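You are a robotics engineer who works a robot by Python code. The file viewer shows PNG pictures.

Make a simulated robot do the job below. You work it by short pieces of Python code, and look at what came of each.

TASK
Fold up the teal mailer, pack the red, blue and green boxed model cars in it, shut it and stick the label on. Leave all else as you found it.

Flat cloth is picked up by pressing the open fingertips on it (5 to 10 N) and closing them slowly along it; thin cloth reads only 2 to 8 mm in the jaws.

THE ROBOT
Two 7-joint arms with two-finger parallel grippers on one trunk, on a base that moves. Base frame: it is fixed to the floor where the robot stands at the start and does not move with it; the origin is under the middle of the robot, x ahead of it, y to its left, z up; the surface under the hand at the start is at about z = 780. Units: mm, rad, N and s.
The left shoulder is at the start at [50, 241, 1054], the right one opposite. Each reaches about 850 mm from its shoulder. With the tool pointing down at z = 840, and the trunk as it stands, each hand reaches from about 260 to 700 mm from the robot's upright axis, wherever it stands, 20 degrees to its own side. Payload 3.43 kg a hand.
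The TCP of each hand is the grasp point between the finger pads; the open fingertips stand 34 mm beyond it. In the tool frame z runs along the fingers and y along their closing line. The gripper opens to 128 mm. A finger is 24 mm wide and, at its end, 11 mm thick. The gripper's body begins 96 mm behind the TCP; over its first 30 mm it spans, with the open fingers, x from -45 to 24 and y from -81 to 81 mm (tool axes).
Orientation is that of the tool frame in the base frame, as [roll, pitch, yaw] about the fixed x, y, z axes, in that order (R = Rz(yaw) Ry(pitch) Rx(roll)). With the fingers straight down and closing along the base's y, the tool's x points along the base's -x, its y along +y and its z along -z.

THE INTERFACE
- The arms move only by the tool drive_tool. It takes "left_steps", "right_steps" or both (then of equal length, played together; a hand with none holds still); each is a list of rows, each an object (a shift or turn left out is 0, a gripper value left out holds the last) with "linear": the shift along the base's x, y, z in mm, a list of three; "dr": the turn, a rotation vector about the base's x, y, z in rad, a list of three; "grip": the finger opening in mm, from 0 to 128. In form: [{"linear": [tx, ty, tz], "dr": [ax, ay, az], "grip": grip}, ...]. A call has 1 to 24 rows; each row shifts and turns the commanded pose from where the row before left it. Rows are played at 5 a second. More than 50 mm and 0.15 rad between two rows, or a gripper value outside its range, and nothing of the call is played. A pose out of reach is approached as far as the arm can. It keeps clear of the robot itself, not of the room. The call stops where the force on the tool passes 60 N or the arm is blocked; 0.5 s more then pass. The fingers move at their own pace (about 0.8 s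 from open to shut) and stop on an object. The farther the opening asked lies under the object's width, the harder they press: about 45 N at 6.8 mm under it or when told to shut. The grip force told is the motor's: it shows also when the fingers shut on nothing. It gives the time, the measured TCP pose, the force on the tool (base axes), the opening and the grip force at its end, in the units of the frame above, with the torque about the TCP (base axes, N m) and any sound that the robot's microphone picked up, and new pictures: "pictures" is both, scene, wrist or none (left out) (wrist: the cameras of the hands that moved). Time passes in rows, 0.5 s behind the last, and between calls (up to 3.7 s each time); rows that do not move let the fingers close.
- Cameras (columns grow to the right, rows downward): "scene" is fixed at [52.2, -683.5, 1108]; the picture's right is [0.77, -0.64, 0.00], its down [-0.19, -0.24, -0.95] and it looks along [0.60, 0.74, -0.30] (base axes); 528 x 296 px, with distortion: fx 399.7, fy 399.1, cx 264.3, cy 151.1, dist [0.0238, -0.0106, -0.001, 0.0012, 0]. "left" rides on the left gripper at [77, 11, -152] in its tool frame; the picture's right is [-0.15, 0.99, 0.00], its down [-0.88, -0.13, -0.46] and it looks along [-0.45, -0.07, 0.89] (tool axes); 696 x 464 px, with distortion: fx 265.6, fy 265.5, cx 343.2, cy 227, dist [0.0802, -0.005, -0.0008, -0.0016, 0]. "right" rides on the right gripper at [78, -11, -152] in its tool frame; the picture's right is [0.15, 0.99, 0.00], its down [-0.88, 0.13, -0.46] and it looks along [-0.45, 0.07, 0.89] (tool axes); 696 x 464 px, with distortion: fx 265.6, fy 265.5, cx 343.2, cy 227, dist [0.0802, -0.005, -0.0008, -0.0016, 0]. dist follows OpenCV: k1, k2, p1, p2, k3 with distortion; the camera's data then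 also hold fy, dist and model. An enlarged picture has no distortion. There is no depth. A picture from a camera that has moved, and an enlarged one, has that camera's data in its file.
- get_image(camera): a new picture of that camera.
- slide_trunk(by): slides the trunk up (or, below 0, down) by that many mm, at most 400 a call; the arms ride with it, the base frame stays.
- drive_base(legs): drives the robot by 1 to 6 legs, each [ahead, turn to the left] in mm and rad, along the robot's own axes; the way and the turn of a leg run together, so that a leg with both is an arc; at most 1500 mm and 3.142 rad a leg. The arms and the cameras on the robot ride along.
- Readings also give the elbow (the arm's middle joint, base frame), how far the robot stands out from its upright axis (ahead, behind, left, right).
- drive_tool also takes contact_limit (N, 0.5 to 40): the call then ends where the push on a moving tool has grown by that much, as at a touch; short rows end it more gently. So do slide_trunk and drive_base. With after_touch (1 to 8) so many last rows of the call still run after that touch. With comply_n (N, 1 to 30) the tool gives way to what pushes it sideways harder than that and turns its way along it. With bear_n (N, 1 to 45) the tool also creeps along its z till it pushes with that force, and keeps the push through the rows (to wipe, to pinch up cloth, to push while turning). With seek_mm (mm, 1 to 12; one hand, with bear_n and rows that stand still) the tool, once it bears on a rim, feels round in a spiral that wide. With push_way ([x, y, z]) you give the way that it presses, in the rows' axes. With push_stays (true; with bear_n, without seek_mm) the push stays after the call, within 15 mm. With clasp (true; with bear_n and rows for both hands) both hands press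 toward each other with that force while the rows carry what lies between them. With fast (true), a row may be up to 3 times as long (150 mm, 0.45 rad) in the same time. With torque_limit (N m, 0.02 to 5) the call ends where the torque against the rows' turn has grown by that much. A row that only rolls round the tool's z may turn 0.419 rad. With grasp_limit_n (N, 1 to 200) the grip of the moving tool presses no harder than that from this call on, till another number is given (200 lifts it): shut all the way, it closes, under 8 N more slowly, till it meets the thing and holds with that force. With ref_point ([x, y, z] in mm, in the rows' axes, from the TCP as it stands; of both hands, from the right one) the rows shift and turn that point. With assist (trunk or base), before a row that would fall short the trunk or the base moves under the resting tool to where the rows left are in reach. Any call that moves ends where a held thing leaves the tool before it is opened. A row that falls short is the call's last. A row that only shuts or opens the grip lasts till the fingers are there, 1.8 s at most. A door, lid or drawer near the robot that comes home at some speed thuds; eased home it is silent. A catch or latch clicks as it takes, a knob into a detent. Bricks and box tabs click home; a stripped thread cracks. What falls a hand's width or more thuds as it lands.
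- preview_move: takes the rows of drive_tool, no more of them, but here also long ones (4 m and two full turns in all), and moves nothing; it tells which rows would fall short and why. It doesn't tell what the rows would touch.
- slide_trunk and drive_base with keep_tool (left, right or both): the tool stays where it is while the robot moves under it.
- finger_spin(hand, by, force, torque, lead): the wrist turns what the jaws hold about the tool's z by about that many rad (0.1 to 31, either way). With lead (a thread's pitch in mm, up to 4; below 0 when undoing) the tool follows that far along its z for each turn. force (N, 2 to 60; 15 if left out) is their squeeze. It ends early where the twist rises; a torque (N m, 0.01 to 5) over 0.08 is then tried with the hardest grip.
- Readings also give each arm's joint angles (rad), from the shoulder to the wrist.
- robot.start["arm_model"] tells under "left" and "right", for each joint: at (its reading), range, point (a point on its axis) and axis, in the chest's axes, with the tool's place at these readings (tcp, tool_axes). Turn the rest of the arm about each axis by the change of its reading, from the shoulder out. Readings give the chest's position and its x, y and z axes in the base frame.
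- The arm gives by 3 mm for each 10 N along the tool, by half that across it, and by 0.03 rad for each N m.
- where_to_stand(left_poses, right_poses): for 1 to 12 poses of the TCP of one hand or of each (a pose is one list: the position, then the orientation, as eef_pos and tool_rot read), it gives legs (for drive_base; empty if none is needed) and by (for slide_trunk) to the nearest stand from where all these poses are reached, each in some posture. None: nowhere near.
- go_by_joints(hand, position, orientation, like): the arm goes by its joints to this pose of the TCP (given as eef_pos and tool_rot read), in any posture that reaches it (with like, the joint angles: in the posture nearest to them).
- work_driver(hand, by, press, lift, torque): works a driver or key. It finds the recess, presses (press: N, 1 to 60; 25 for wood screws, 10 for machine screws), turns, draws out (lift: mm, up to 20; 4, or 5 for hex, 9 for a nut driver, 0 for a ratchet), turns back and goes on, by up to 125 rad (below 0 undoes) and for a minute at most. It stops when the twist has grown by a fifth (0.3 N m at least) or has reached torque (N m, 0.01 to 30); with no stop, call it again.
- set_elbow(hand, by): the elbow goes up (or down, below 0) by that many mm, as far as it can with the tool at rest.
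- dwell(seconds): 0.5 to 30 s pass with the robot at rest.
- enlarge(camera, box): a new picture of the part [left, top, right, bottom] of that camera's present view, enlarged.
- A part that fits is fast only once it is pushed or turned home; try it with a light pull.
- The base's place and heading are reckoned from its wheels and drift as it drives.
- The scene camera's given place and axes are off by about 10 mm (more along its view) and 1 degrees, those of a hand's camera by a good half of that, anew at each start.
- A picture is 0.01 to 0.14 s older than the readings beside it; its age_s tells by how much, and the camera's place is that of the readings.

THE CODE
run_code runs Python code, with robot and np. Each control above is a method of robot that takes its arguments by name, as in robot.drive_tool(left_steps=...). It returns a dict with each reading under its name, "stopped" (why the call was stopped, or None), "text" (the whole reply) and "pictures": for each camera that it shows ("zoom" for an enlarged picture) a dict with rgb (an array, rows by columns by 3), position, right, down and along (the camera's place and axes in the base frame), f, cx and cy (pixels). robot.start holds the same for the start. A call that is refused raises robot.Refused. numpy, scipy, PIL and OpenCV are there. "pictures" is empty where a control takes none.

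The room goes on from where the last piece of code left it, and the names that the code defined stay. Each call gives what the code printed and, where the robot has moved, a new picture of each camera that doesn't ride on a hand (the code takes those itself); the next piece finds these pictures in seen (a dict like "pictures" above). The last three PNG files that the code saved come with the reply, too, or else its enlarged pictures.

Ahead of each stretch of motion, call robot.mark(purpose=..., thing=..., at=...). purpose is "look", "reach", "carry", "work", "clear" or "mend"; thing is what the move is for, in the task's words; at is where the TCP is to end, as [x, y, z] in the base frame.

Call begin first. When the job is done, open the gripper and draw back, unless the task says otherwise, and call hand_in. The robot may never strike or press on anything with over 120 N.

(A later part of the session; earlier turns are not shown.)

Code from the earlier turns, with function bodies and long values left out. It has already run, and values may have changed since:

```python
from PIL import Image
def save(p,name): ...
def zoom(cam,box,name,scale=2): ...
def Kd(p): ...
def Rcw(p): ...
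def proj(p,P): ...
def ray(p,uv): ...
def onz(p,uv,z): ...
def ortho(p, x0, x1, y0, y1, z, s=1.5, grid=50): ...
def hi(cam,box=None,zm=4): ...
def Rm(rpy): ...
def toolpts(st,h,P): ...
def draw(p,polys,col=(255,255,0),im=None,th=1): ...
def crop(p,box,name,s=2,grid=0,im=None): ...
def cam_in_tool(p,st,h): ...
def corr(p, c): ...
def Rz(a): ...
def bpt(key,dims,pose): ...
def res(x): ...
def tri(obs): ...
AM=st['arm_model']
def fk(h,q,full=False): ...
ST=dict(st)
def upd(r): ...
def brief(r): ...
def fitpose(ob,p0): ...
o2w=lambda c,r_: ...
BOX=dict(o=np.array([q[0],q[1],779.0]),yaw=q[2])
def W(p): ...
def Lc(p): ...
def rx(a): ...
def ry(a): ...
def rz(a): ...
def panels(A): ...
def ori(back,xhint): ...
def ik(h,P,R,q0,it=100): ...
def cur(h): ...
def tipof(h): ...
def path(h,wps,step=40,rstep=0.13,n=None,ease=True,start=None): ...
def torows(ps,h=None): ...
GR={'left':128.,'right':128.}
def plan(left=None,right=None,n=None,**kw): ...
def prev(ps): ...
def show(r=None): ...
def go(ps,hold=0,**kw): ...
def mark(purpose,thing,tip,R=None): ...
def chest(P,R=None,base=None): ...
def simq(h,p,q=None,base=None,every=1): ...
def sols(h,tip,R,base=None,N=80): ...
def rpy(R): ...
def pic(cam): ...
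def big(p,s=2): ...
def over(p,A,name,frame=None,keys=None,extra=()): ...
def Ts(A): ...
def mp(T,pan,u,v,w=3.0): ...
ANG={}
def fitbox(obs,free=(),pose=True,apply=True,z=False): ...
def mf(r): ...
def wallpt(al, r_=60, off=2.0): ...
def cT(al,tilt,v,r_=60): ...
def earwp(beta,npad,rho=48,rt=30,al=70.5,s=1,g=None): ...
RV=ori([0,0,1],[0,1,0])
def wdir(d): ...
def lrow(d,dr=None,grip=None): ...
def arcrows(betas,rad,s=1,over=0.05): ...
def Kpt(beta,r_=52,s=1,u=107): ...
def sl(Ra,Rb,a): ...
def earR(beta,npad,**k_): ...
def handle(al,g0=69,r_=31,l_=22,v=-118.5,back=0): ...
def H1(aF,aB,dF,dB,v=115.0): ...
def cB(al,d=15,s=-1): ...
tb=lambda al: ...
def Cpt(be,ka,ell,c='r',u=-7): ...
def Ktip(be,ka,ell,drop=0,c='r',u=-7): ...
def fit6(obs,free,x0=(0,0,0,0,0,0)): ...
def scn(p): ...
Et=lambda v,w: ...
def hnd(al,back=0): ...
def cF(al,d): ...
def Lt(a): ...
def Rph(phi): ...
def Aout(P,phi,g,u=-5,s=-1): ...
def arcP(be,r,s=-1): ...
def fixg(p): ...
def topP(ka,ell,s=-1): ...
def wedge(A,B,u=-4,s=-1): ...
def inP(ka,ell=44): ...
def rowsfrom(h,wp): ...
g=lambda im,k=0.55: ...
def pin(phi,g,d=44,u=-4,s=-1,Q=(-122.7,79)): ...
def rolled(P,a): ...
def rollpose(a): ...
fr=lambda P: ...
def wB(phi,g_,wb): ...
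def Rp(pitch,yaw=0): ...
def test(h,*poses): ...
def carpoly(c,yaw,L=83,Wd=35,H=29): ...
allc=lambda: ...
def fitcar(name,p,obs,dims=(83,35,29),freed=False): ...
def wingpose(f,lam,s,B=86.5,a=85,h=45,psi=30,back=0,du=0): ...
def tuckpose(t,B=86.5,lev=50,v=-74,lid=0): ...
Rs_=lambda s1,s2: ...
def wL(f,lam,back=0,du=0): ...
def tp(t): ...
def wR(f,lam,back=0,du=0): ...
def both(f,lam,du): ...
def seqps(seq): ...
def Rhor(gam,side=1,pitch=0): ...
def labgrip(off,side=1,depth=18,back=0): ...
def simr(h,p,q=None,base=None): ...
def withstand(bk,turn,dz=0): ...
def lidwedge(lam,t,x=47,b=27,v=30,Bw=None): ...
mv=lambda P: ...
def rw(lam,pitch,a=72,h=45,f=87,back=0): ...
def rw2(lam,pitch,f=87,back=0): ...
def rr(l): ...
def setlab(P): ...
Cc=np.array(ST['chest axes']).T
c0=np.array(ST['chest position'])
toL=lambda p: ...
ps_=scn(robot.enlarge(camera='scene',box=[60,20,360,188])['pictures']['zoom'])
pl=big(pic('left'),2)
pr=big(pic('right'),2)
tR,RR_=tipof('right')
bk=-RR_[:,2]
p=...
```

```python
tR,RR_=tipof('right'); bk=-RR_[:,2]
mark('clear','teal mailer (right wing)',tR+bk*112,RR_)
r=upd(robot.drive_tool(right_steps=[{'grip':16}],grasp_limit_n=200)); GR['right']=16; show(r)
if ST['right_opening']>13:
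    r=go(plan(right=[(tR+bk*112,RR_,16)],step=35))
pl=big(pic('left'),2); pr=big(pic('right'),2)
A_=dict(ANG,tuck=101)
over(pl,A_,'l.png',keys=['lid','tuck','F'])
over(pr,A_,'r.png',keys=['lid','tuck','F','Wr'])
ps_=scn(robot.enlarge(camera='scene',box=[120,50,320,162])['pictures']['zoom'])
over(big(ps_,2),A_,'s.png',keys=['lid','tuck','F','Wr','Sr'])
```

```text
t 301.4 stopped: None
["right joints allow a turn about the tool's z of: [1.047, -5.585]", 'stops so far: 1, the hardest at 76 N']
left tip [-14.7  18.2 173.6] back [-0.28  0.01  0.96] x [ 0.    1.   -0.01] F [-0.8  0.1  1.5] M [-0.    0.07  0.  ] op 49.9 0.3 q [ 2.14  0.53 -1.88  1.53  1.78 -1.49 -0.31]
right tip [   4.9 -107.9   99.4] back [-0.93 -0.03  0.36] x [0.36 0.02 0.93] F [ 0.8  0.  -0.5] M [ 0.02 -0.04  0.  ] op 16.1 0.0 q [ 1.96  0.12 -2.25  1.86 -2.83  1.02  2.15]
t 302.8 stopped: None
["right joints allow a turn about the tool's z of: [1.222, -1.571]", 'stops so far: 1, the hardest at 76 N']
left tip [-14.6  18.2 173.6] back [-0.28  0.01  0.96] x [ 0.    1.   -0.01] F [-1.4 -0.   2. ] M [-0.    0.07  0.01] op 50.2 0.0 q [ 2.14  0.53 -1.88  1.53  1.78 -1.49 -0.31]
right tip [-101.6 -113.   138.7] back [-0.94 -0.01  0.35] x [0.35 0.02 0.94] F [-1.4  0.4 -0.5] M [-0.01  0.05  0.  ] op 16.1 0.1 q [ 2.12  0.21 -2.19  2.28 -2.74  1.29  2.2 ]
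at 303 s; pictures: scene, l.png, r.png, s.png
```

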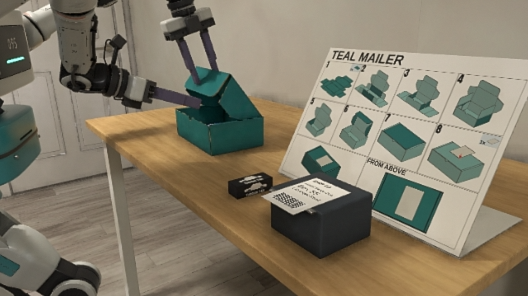

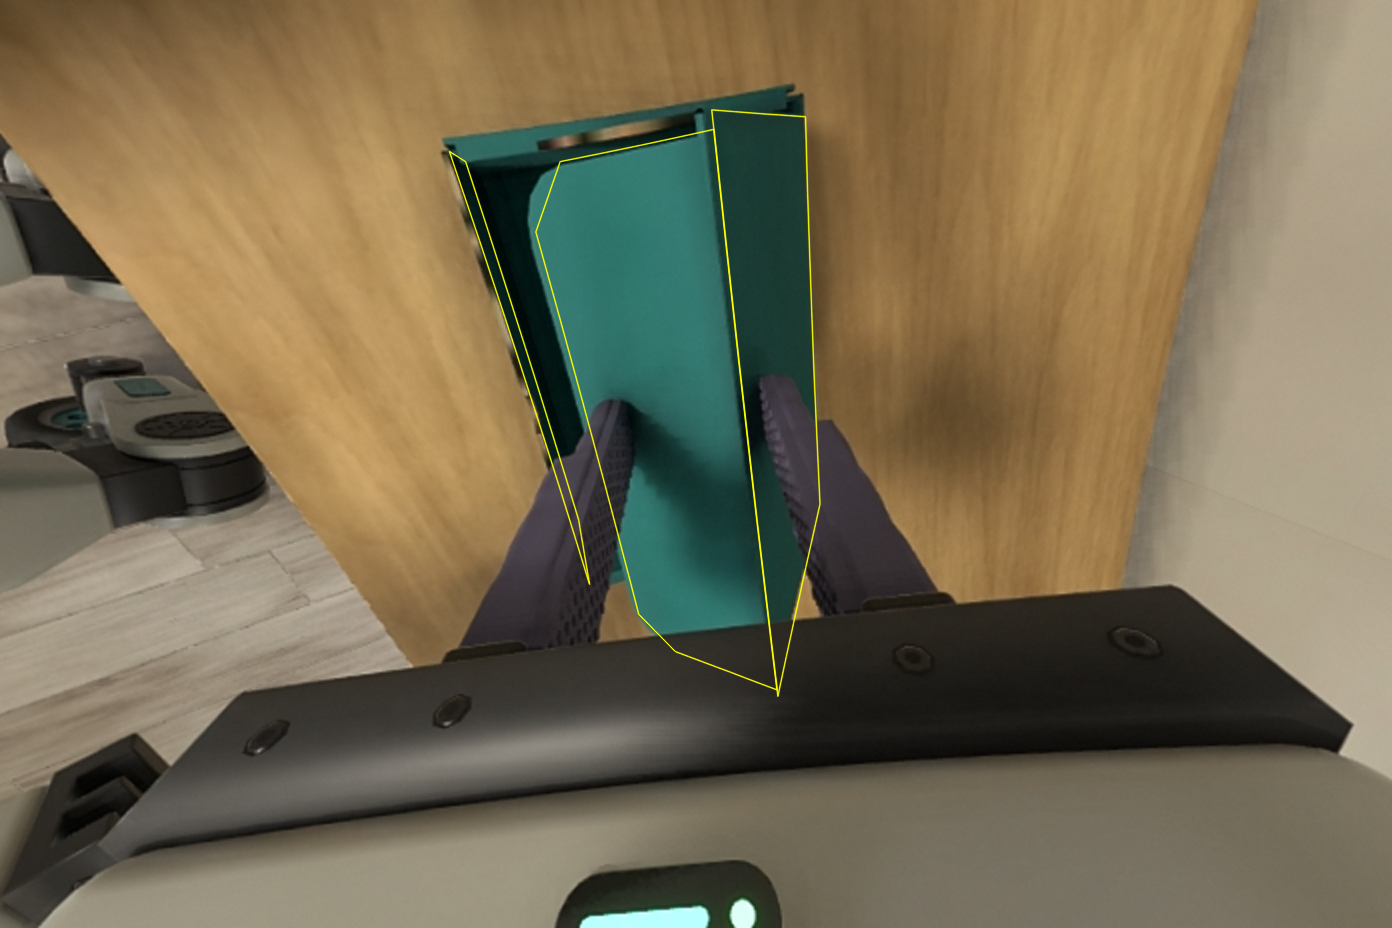

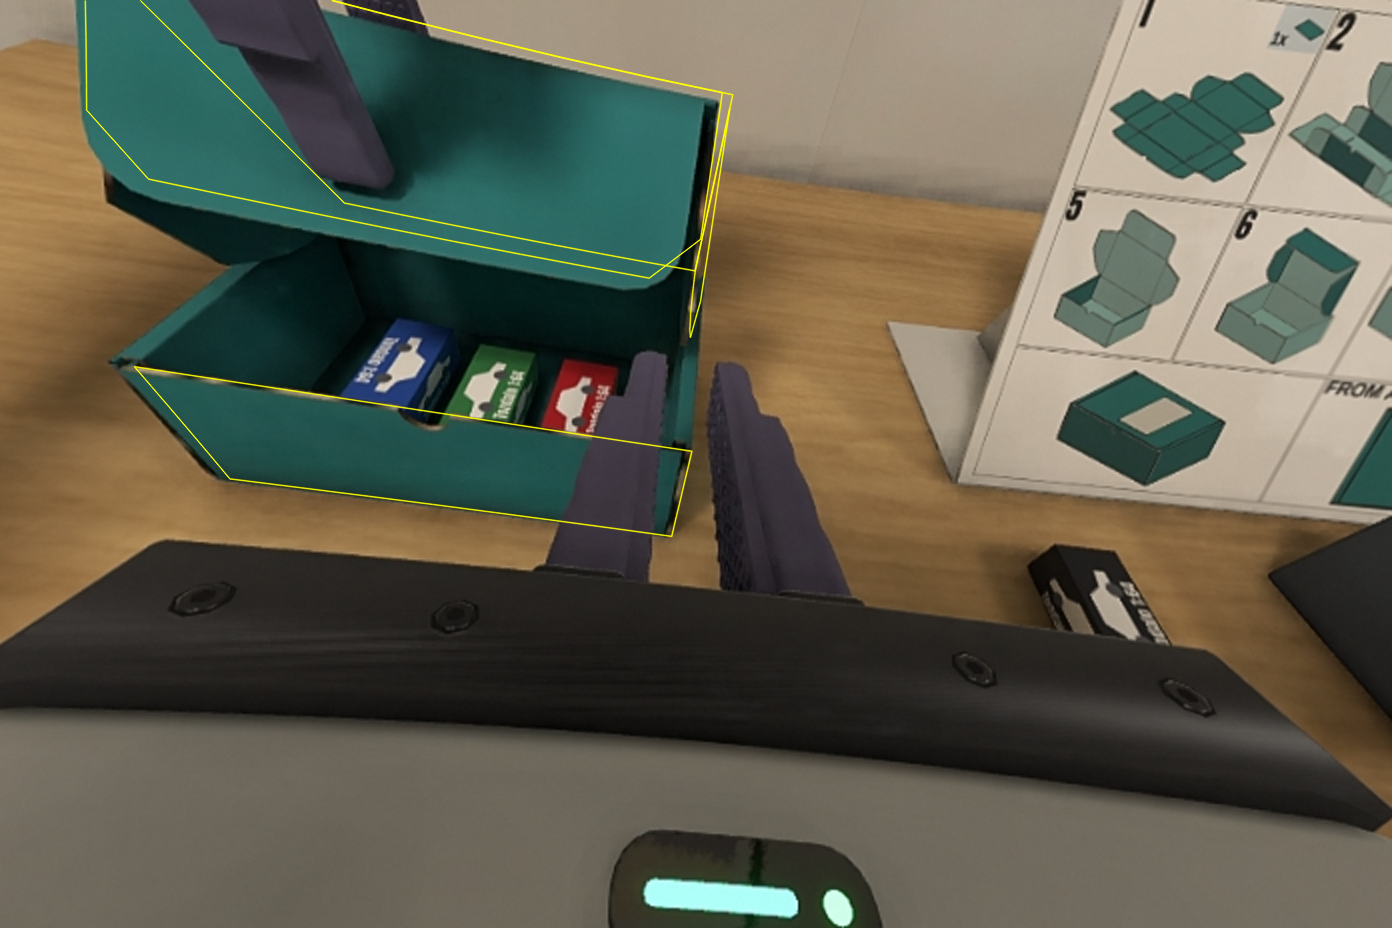

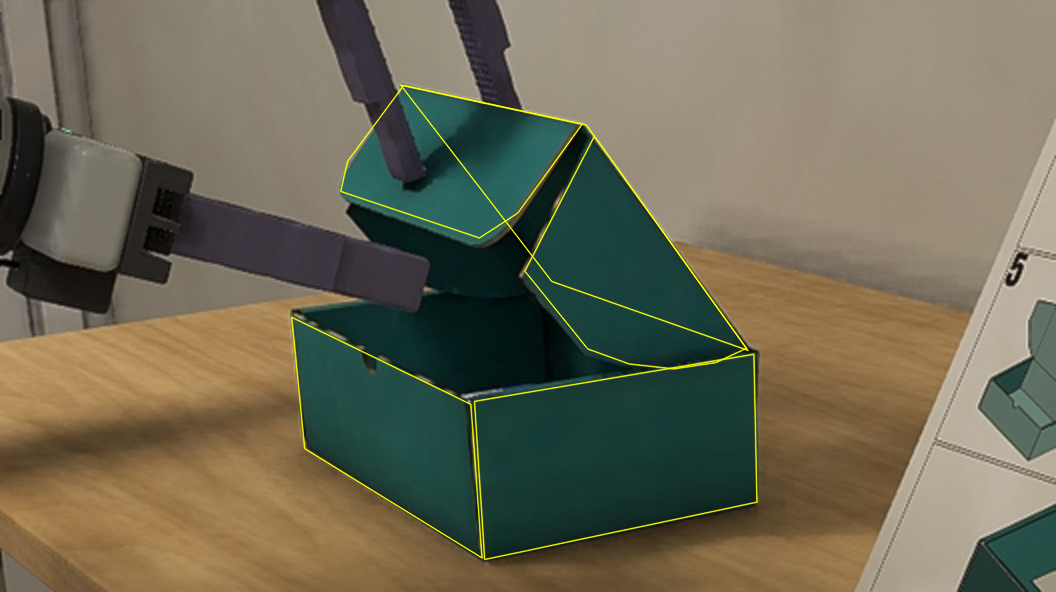

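```python
def wl(lam,t,v=18.2,x=47,b=27):
    tip,R,gq,pt=lidwedge(lam,t,x=x,b=b,v=v); return (tip,R,50)
wp=[wl(40,103),wl(45,105),wl(50,106),wl(54,106.5),wl(57.5,107)]
for w in wp: print(w[0].round(1))
p=plan(left=wp,step=12,rstep=0.07); prev(p)
p2=plan(left=wp+[wl(62,107),wl(67,107)],step=12,rstep=0.07); prev(p2)
simq('left',p2['left'],every=3)
```

```text
[-20.9  18.2 167. ]
[-27.4  18.2 157.4]
[-33.4  18.2 147.4]
[-37.6  18.2 139.2]
[-40.8  18.2 131.7]
{'left': 7} every row is in reach
{'left': 10} every row is in reach
0 [ 2.13  0.53 -1.88  1.53  1.78 -1.48 -0.31] 0.0 [288. 381. 143.]
3 [ 2.17  0.56 -1.93  1.76  1.62 -1.41 -0.1 ] 0.0 [279. 389. 148.]
6 [ 2.19  0.55 -2.01  2.    1.37 -1.36  0.18] 0.0 [278. 388. 152.]
9 [ 2.16  0.48 -2.1   2.17  1.09 -1.42  0.49] 0.0 [291. 368. 149.]
10 [ 2.15  0.46 -2.12  2.19  1.04 -1.44  0.54] 0.0 [295. 363. 147.]
at 303 s; pictures: scene
```

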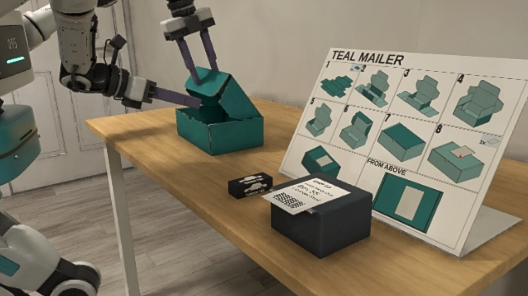

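```python
mark('work','teal mailer (shut the lid)',wp[-1][0],wp[-1][1])
r=go(p,contact_limit=12)
def look3(A_,keys=['lid','tuck','F','Wr','Sr']):
    global pl,pr,ps_
    pl=big(pic('left'),2); pr=big(pic('right'),2)
    over(pl,A_,'l.png',keys=['lid','tuck','F'])
    over(pr,A_,'r.png',keys=['lid','tuck','F'])
    ps_=big(scn(robot.enlarge(camera='scene',box=[140,70,300,160])['pictures']['zoom']),2)
    over(ps_,A_,'s.png',keys=keys)
look3(dict(ANG,lid=57.5+90-ANG['B'],tuck=107))
```

```text
t 305.7 stopped: None
["left joints allow a turn about the tool's z of: [3.316, -2.793]", 'stops so far: 1, the hardest at 76 N']
left tip [-42.3  18.7 131. ] back [-0.65 -0.    0.76] x [0. 1. 0.] F [0.  0.3 1.9] M [-0.02  0.03 -0.02] op 50.4 1.8 q [ 2.19  0.53 -2.03  2.07  1.28 -1.38  0.28]
right tip [-101.3 -112.8  138.5] back [-0.94 -0.01  0.35] x [0.35 0.02 0.94] F [-0.5 -0.2  0.4] M [ 0.   -0.03  0.03] op 16.1 0.1 q [ 2.12  0.21 -2.19  2.28 -2.74  1.29  2.2 ]
at 306 s; pictures: scene, l.png, r.png, s.png
```

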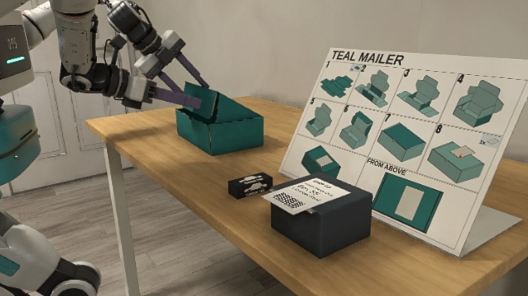

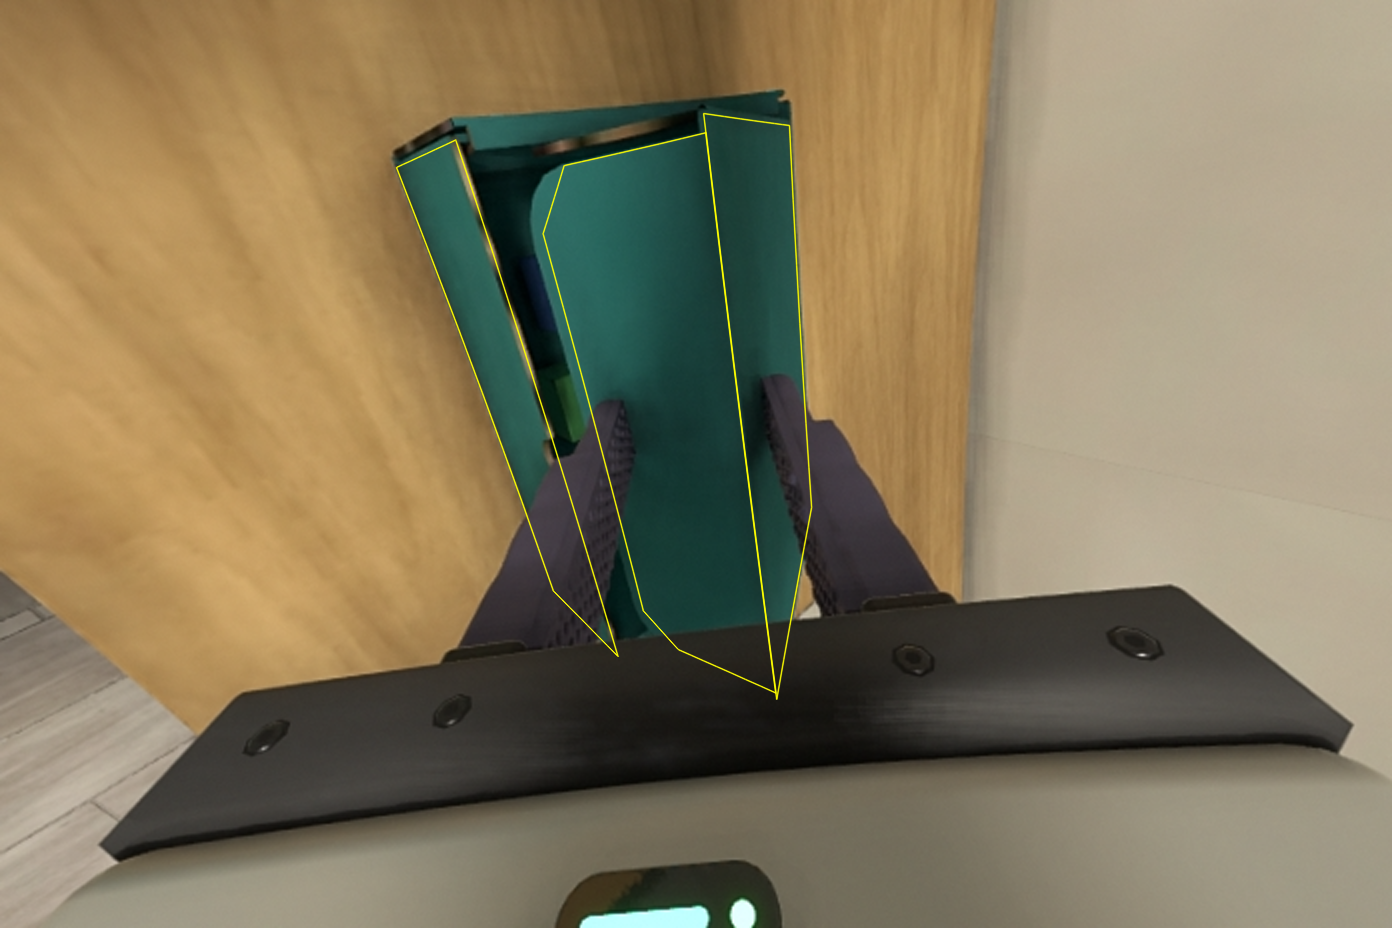

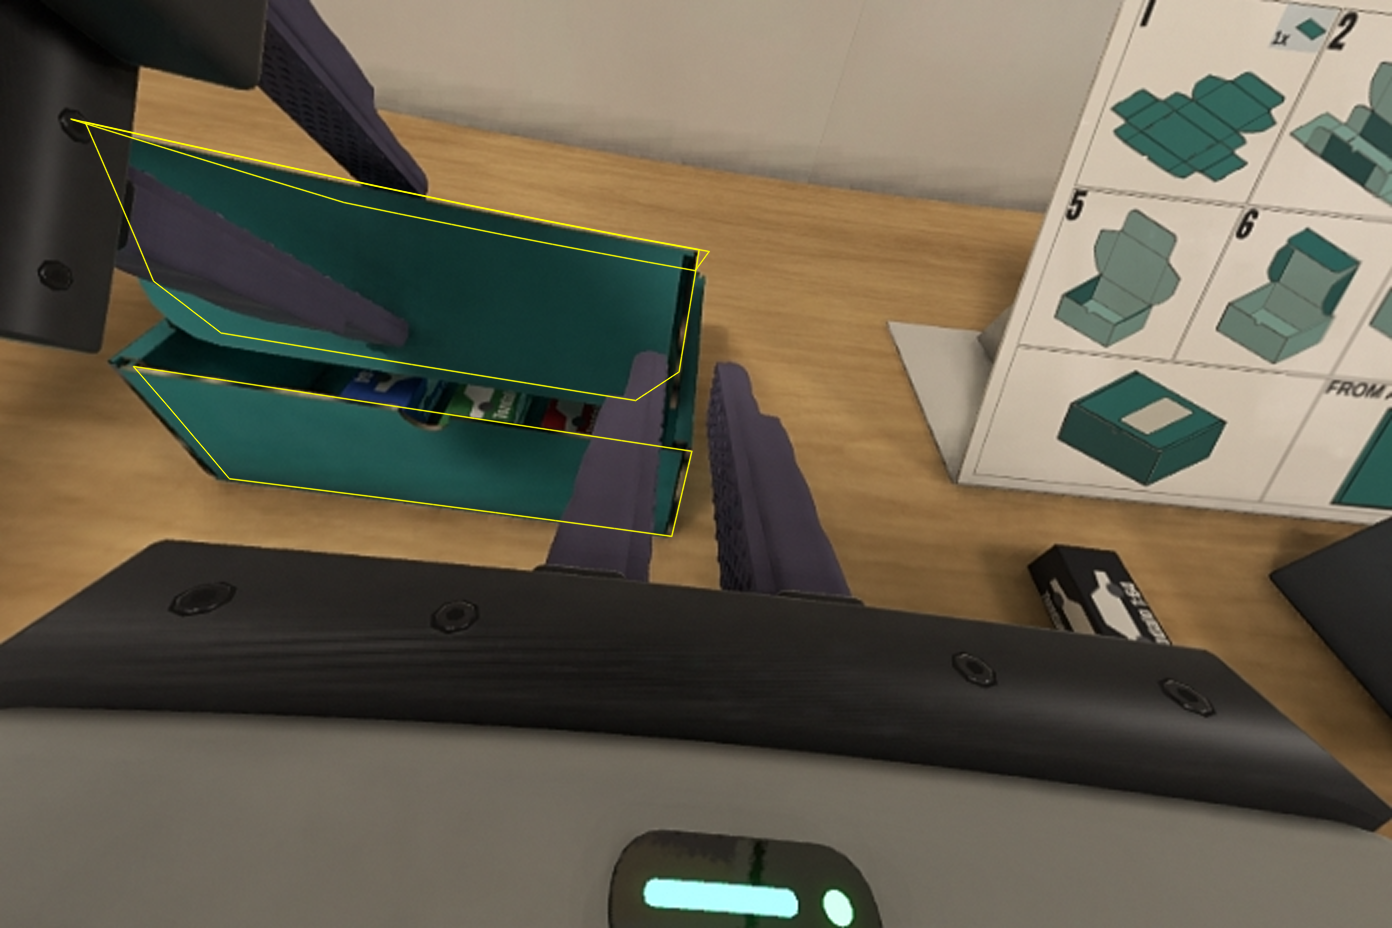

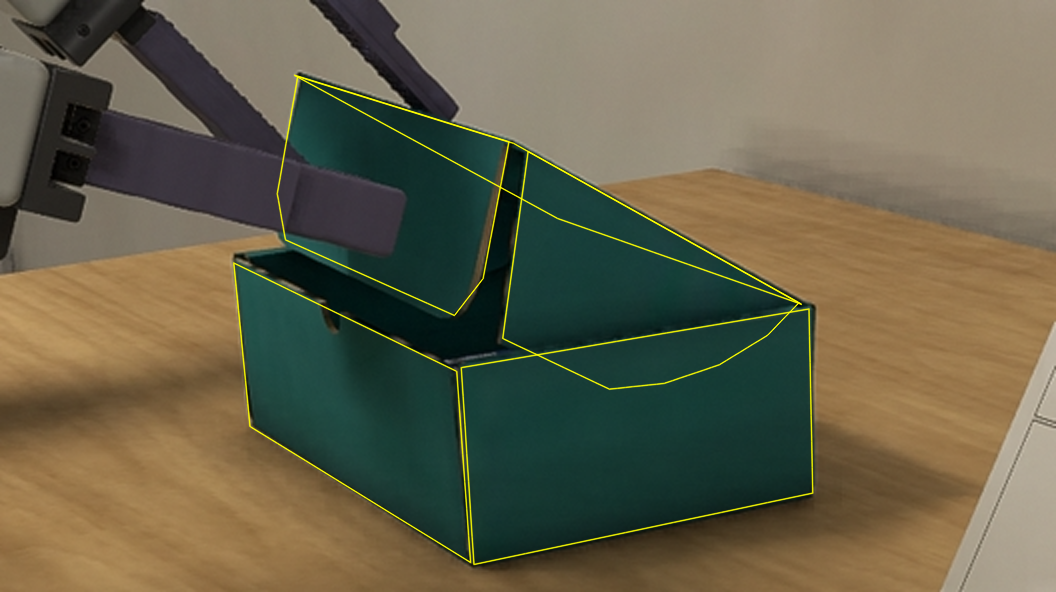

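```python
def bpress(lam,pt,b=27,v=18.2,gq=50):
    T=Ts(dict(ANG,lid=lam+90-ANG['B'])); B_=mp(T,'lid',307-b,v,0); e=np.array([np.cos(np.radians(pt)),0,np.sin(np.radians(pt))])
    return B_-e*gq/2,ry(-pt)@RV,gq
wp=[wl(62,107),wl(66.5,107),bpress(69,42),bpress(72,31),bpress(77,21),bpress(83,14),bpress(88,11)]
for w in wp:
    e=w[1][:,1]*np.sign(w[1][0,1]); print(w[0].round(1),'A',(w[0]-e*25).round(1),'Aout',(w[0]-e*36).round(1),'B',(w[0]+e*25).round(1))
p=plan(left=wp,step=12,rstep=0.08); prev(p); print(simr('left',p['left']))
```

```text
[-44.5  18.2 122. ] A [-62.3  18.2 104.4] Aout [-70.1  18.2  96.7] B [-26.7  18.2 139.5]
[-47.4  18.2 112. ] A [-63.8  18.2  93.1] Aout [-71.   18.2  84.8] B [-31.1  18.2 130.9]
[-52.   18.2 108.9] A [-70.6  18.2  92.1] Aout [-78.8  18.2  84.8] B [-33.4  18.2 125.6]
[-57.1  18.2 106.6] A [-78.5  18.2  93.8] Aout [-88.   18.2  88.1] B [-35.7  18.2 119.5]
[-62.   18.2 100.2] A [-85.4  18.2  91.3] Aout [-95.6  18.2  87.3] B [-38.7  18.2 109.2]
[-65.3  18.2  90.4] A [-89.6  18.2  84.4] Aout [-100.3   18.2   81.7] B [-41.1  18.2  96.5]
[-66.6  18.2  81. ] A [-91.1  18.2  76.2] Aout [-101.9   18.2   74.1] B [-42.1  18.2  85.7]
{'left': 12} every row is in reach
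(array([ 2.039,  0.56 , -1.96 ,  1.734,  1.75 , -1.36 , -0.149]), np.float64(0.001), np.float64(0.34), np.float64(0.11))
at 306 s; pictures: scene
```

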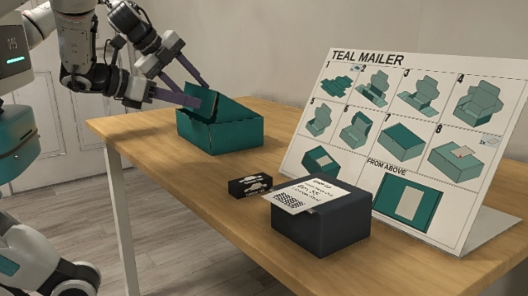

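```python
wp=[wl(62,107),wl(66,107),bpress(68.3,42),bpress(71.5,31),bpress(77,21),bpress(83,14),bpress(89,11)]
p=plan(left=wp,step=12,rstep=0.08)
mark('work','teal mailer (shut the lid)',wp[-1][0],wp[-1][1])
r=go(p,contact_limit=14)
look3(dict(ANG,lid=89+90-ANG['B'],tuck=92))
```

```text
t 309.1 stopped: None
["left joints allow a turn about the tool's z of: [2.793, -3.316]", 'stops so far: 1, the hardest at 76 N']
left tip [-65.7  17.2  80.5] back [-0.19  0.    0.98] x [-0.  1. -0.] F [0.9 0.5 2.1] M [ 0.02 -0.1   0.02] op 50.0 0.6 q [ 2.03  0.56 -1.95  1.73  1.75 -1.37 -0.15]
right tip [-101.5 -112.7  138.6] back [-0.94 -0.01  0.35] x [0.35 0.02 0.94] F [-0.2  0.6 -0.1] M [-0.02  0.01 -0.02] op 16.1 0.0 q [ 2.12  0.21 -2.19  2.28 -2.74  1.29  2.2 ]
at 309 s; pictures: scene, l.png, r.png, s.png
```

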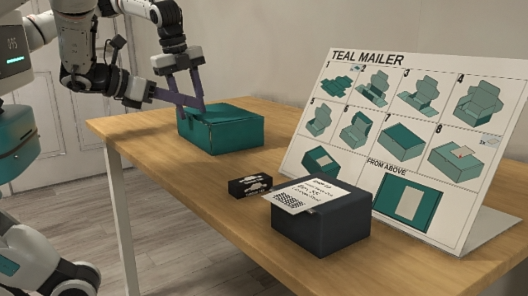

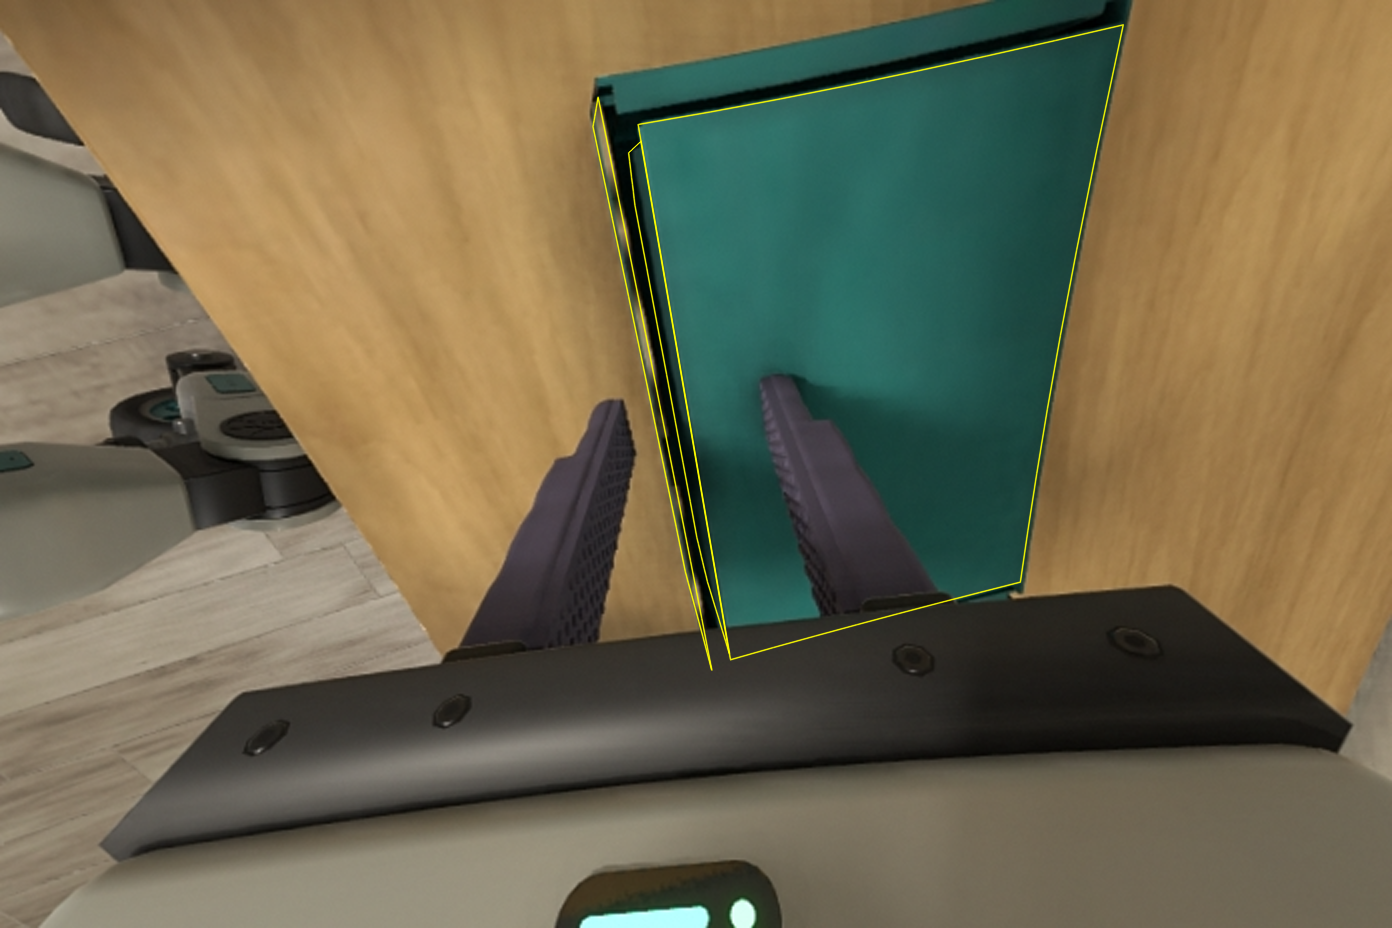

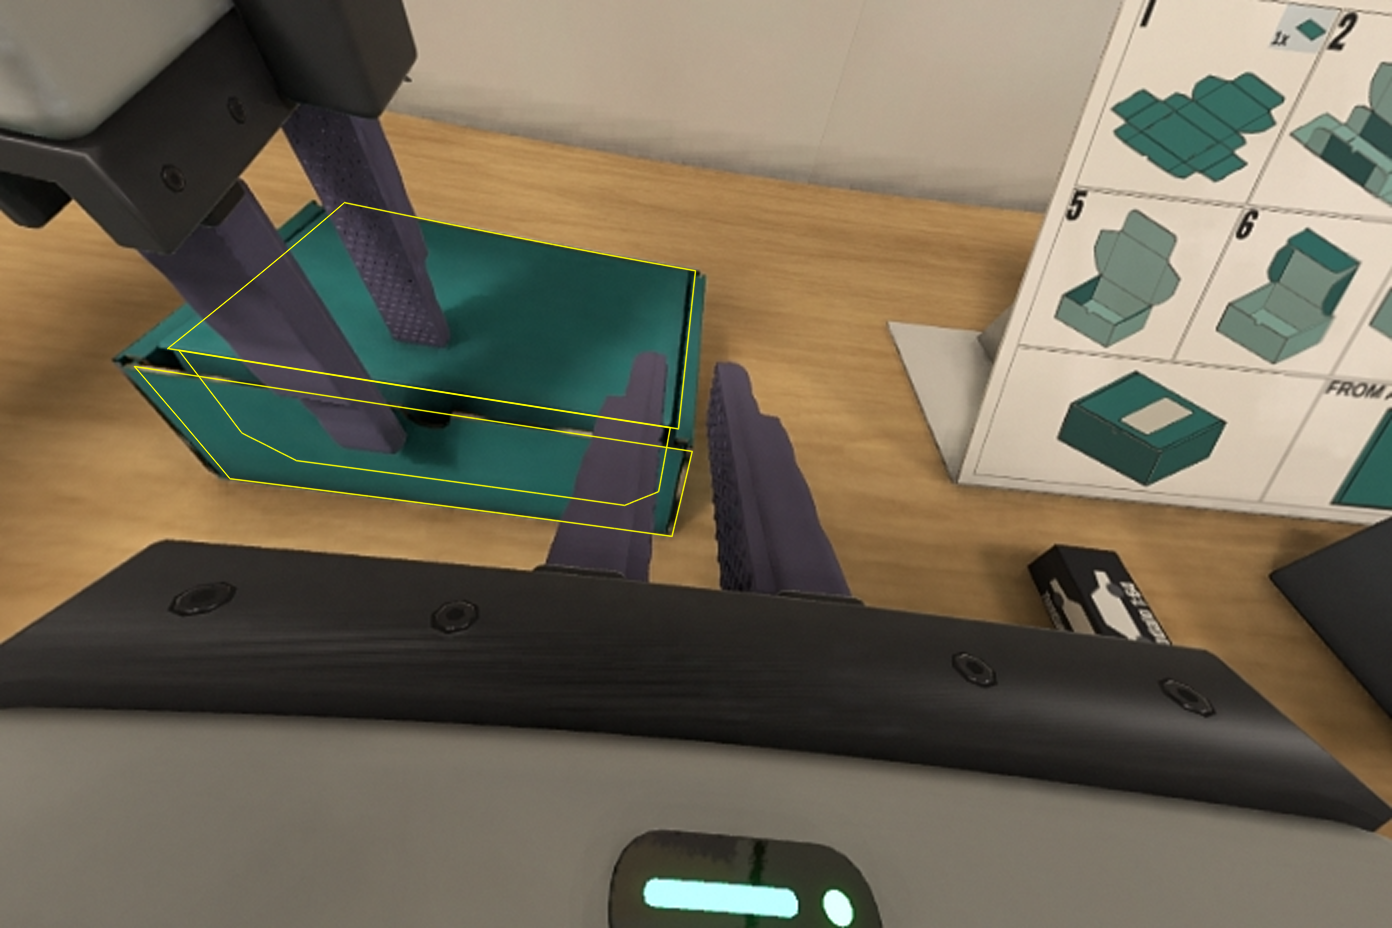

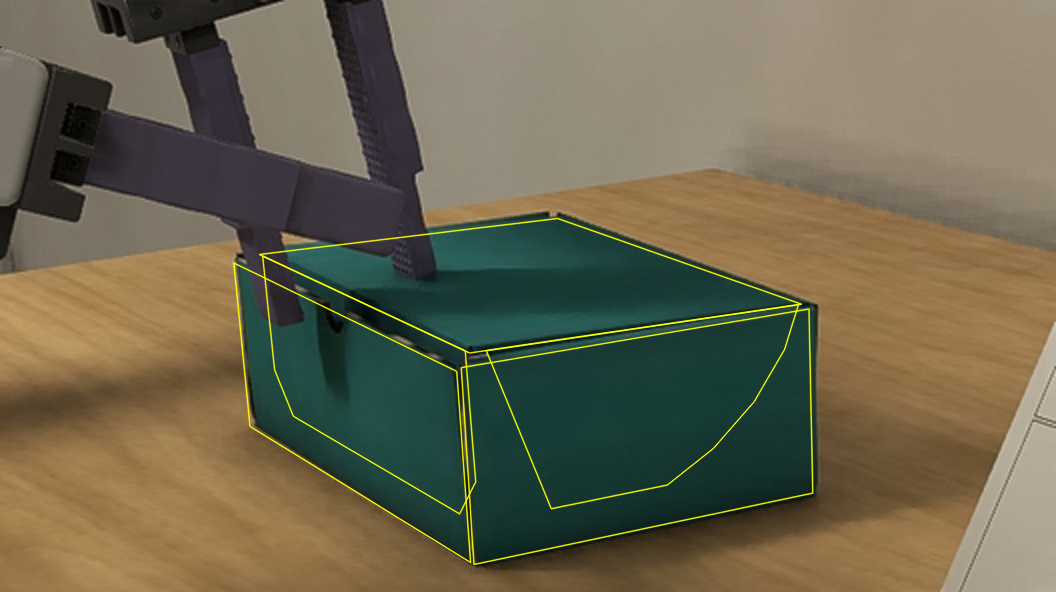

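```python
t0,R0=tipof('left')
mark('work','teal mailer (press the lid home)',t0+[0,0,-7],R0)
r=upd(robot.drive_tool(left_steps=[lrow([0,0,-1.5])]*8,contact_limit=9)); show(r)
look3(dict(ANG,lid=91+90-ANG['B'],tuck=90))
Image.fromarray(g(ps_['rgb'],0.7)).save('s.png')
```

```text
t 311.4 stopped: stopped in row 8 (left hand): the force on the tool changed by as much as was asked; the commanded pose now lies on the row's line, as far along as the tool got
["left joints allow a turn about the tool's z of: [2.793, -3.316]", 'stops so far: 1, the hardest at 76 N', "stopped in row 8 (left hand): the force on the tool changed by as much as was asked; the commanded pose now lies on the row's line, as far along as the tool got"]
left tip [-65.   17.4  72.6] back [-0.19 -0.    0.98] x [-0.  1.  0.] F [-0.6 -0.1  2.4] M [ 0.   -0.07  0.02] op 50.2 0.2 q [ 2.04  0.56 -1.97  1.73  1.75 -1.35 -0.15]
right tip [-101.6 -112.7  138.5] back [-0.94 -0.01  0.35] x [0.35 0.02 0.94] F [-0.6 -0.   0.6] M [ 0.02  0.01 -0.04] op 16.1 0.2 q [ 2.12  0.22 -2.19  2.28 -2.74  1.29  2.2 ]
at 311 s; pictures: scene, l.png, r.png, s.png
```

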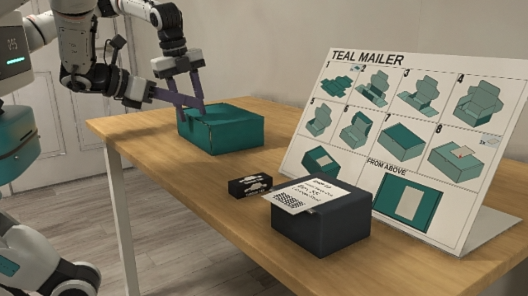

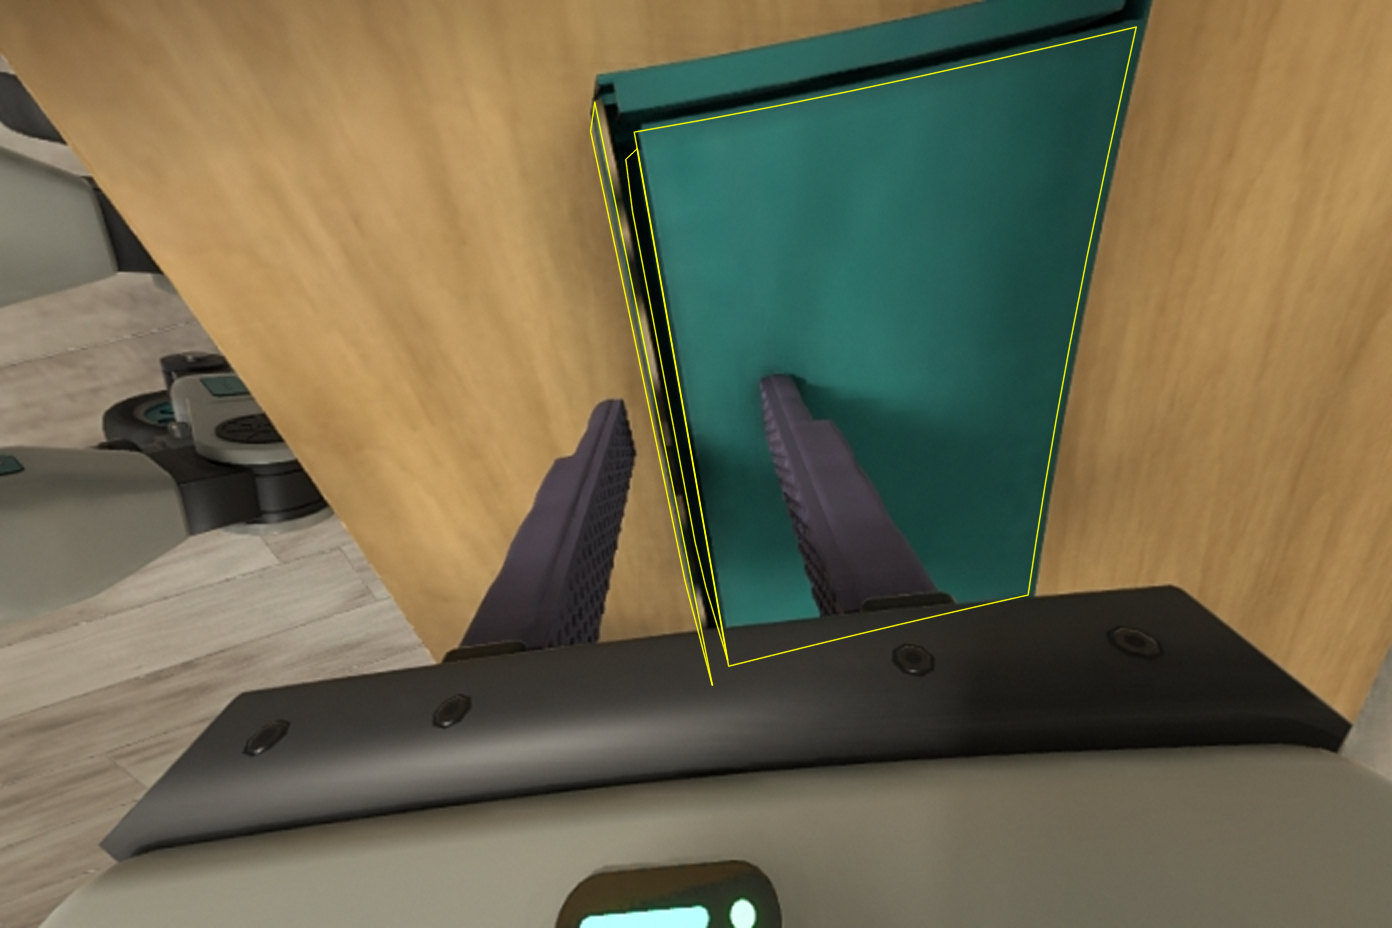

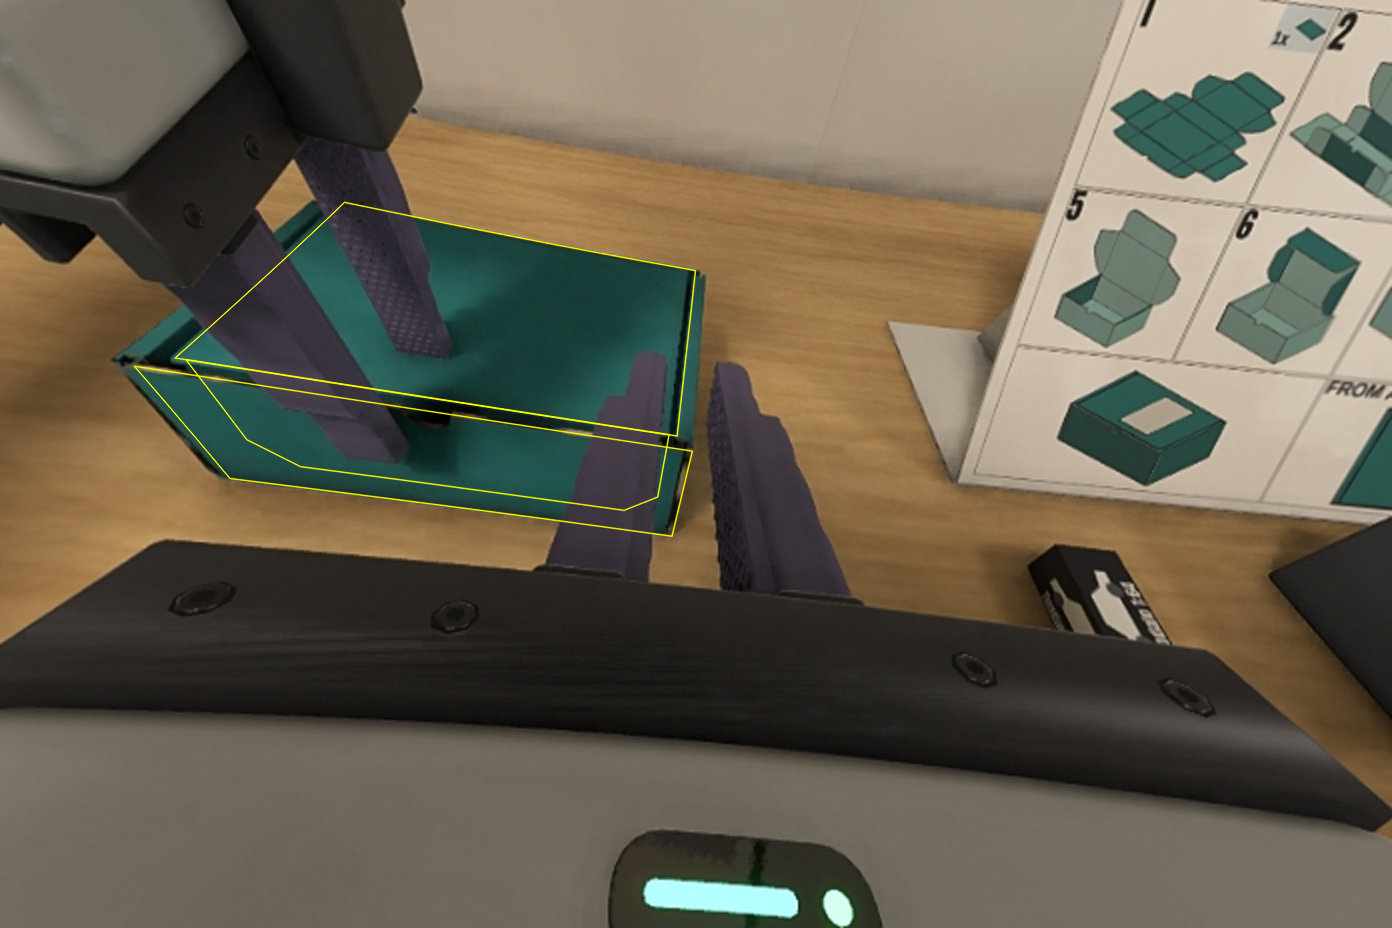

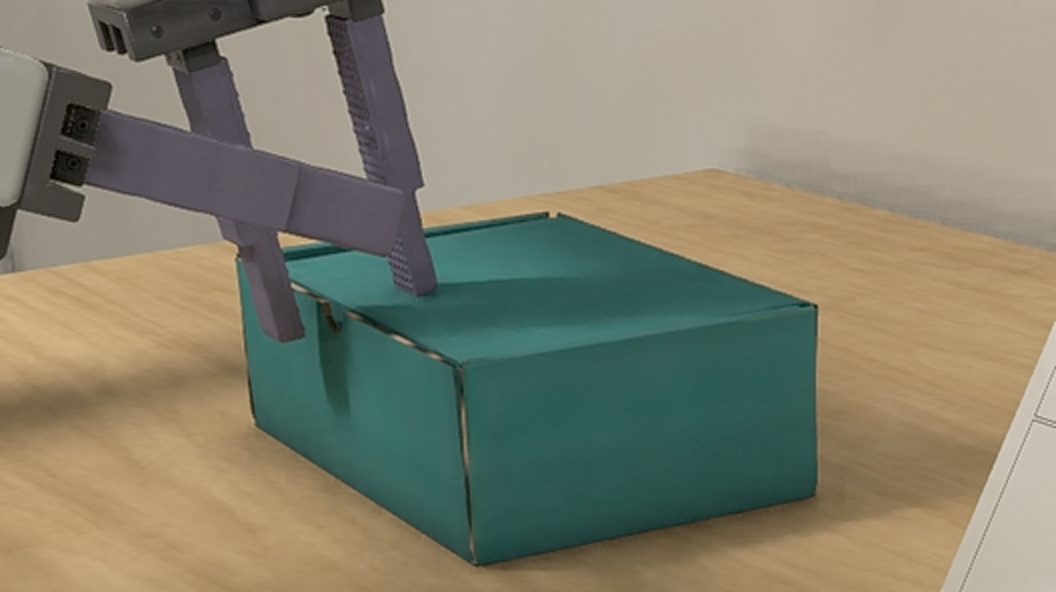

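```python
t0,R0=tipof('left')
mark('clear','teal mailer (lid)',t0+[0,0,22],R0)
r=upd(robot.drive_tool(left_steps=[lrow([0,0,d]) for d in (4,6,6,6)])); show(r)
look3(dict(ANG,lid=91+90-ANG['B'],tuck=90))
Image.fromarray(g(ps_['rgb'],0.7)).save('s.png')
```

```text
t 312.7 stopped: None
["left joints allow a turn about the tool's z of: [2.793, -3.316]", 'stops so far: 1, the hardest at 76 N']
left tip [-65.1  19.5  93.8] back [-0.19  0.    0.98] x [-0.  1. -0.] F [0.7 0.1 0.3] M [0.   0.   0.01] op 50.2 0.1 q [ 2.06  0.56 -1.94  1.71  1.78 -1.39 -0.17]
right tip [-101.3 -112.8  138.5] back [-0.94 -0.01  0.35] x [0.35 0.02 0.94] F [-0.3 -1.1  1.1] M [ 0.   -0.02 -0.02] op 16.1 0.1 q [ 2.12  0.22 -2.19  2.28 -2.74  1.29  2.2 ]
at 313 s; pictures: scene, l.png, r.png, s.png
```

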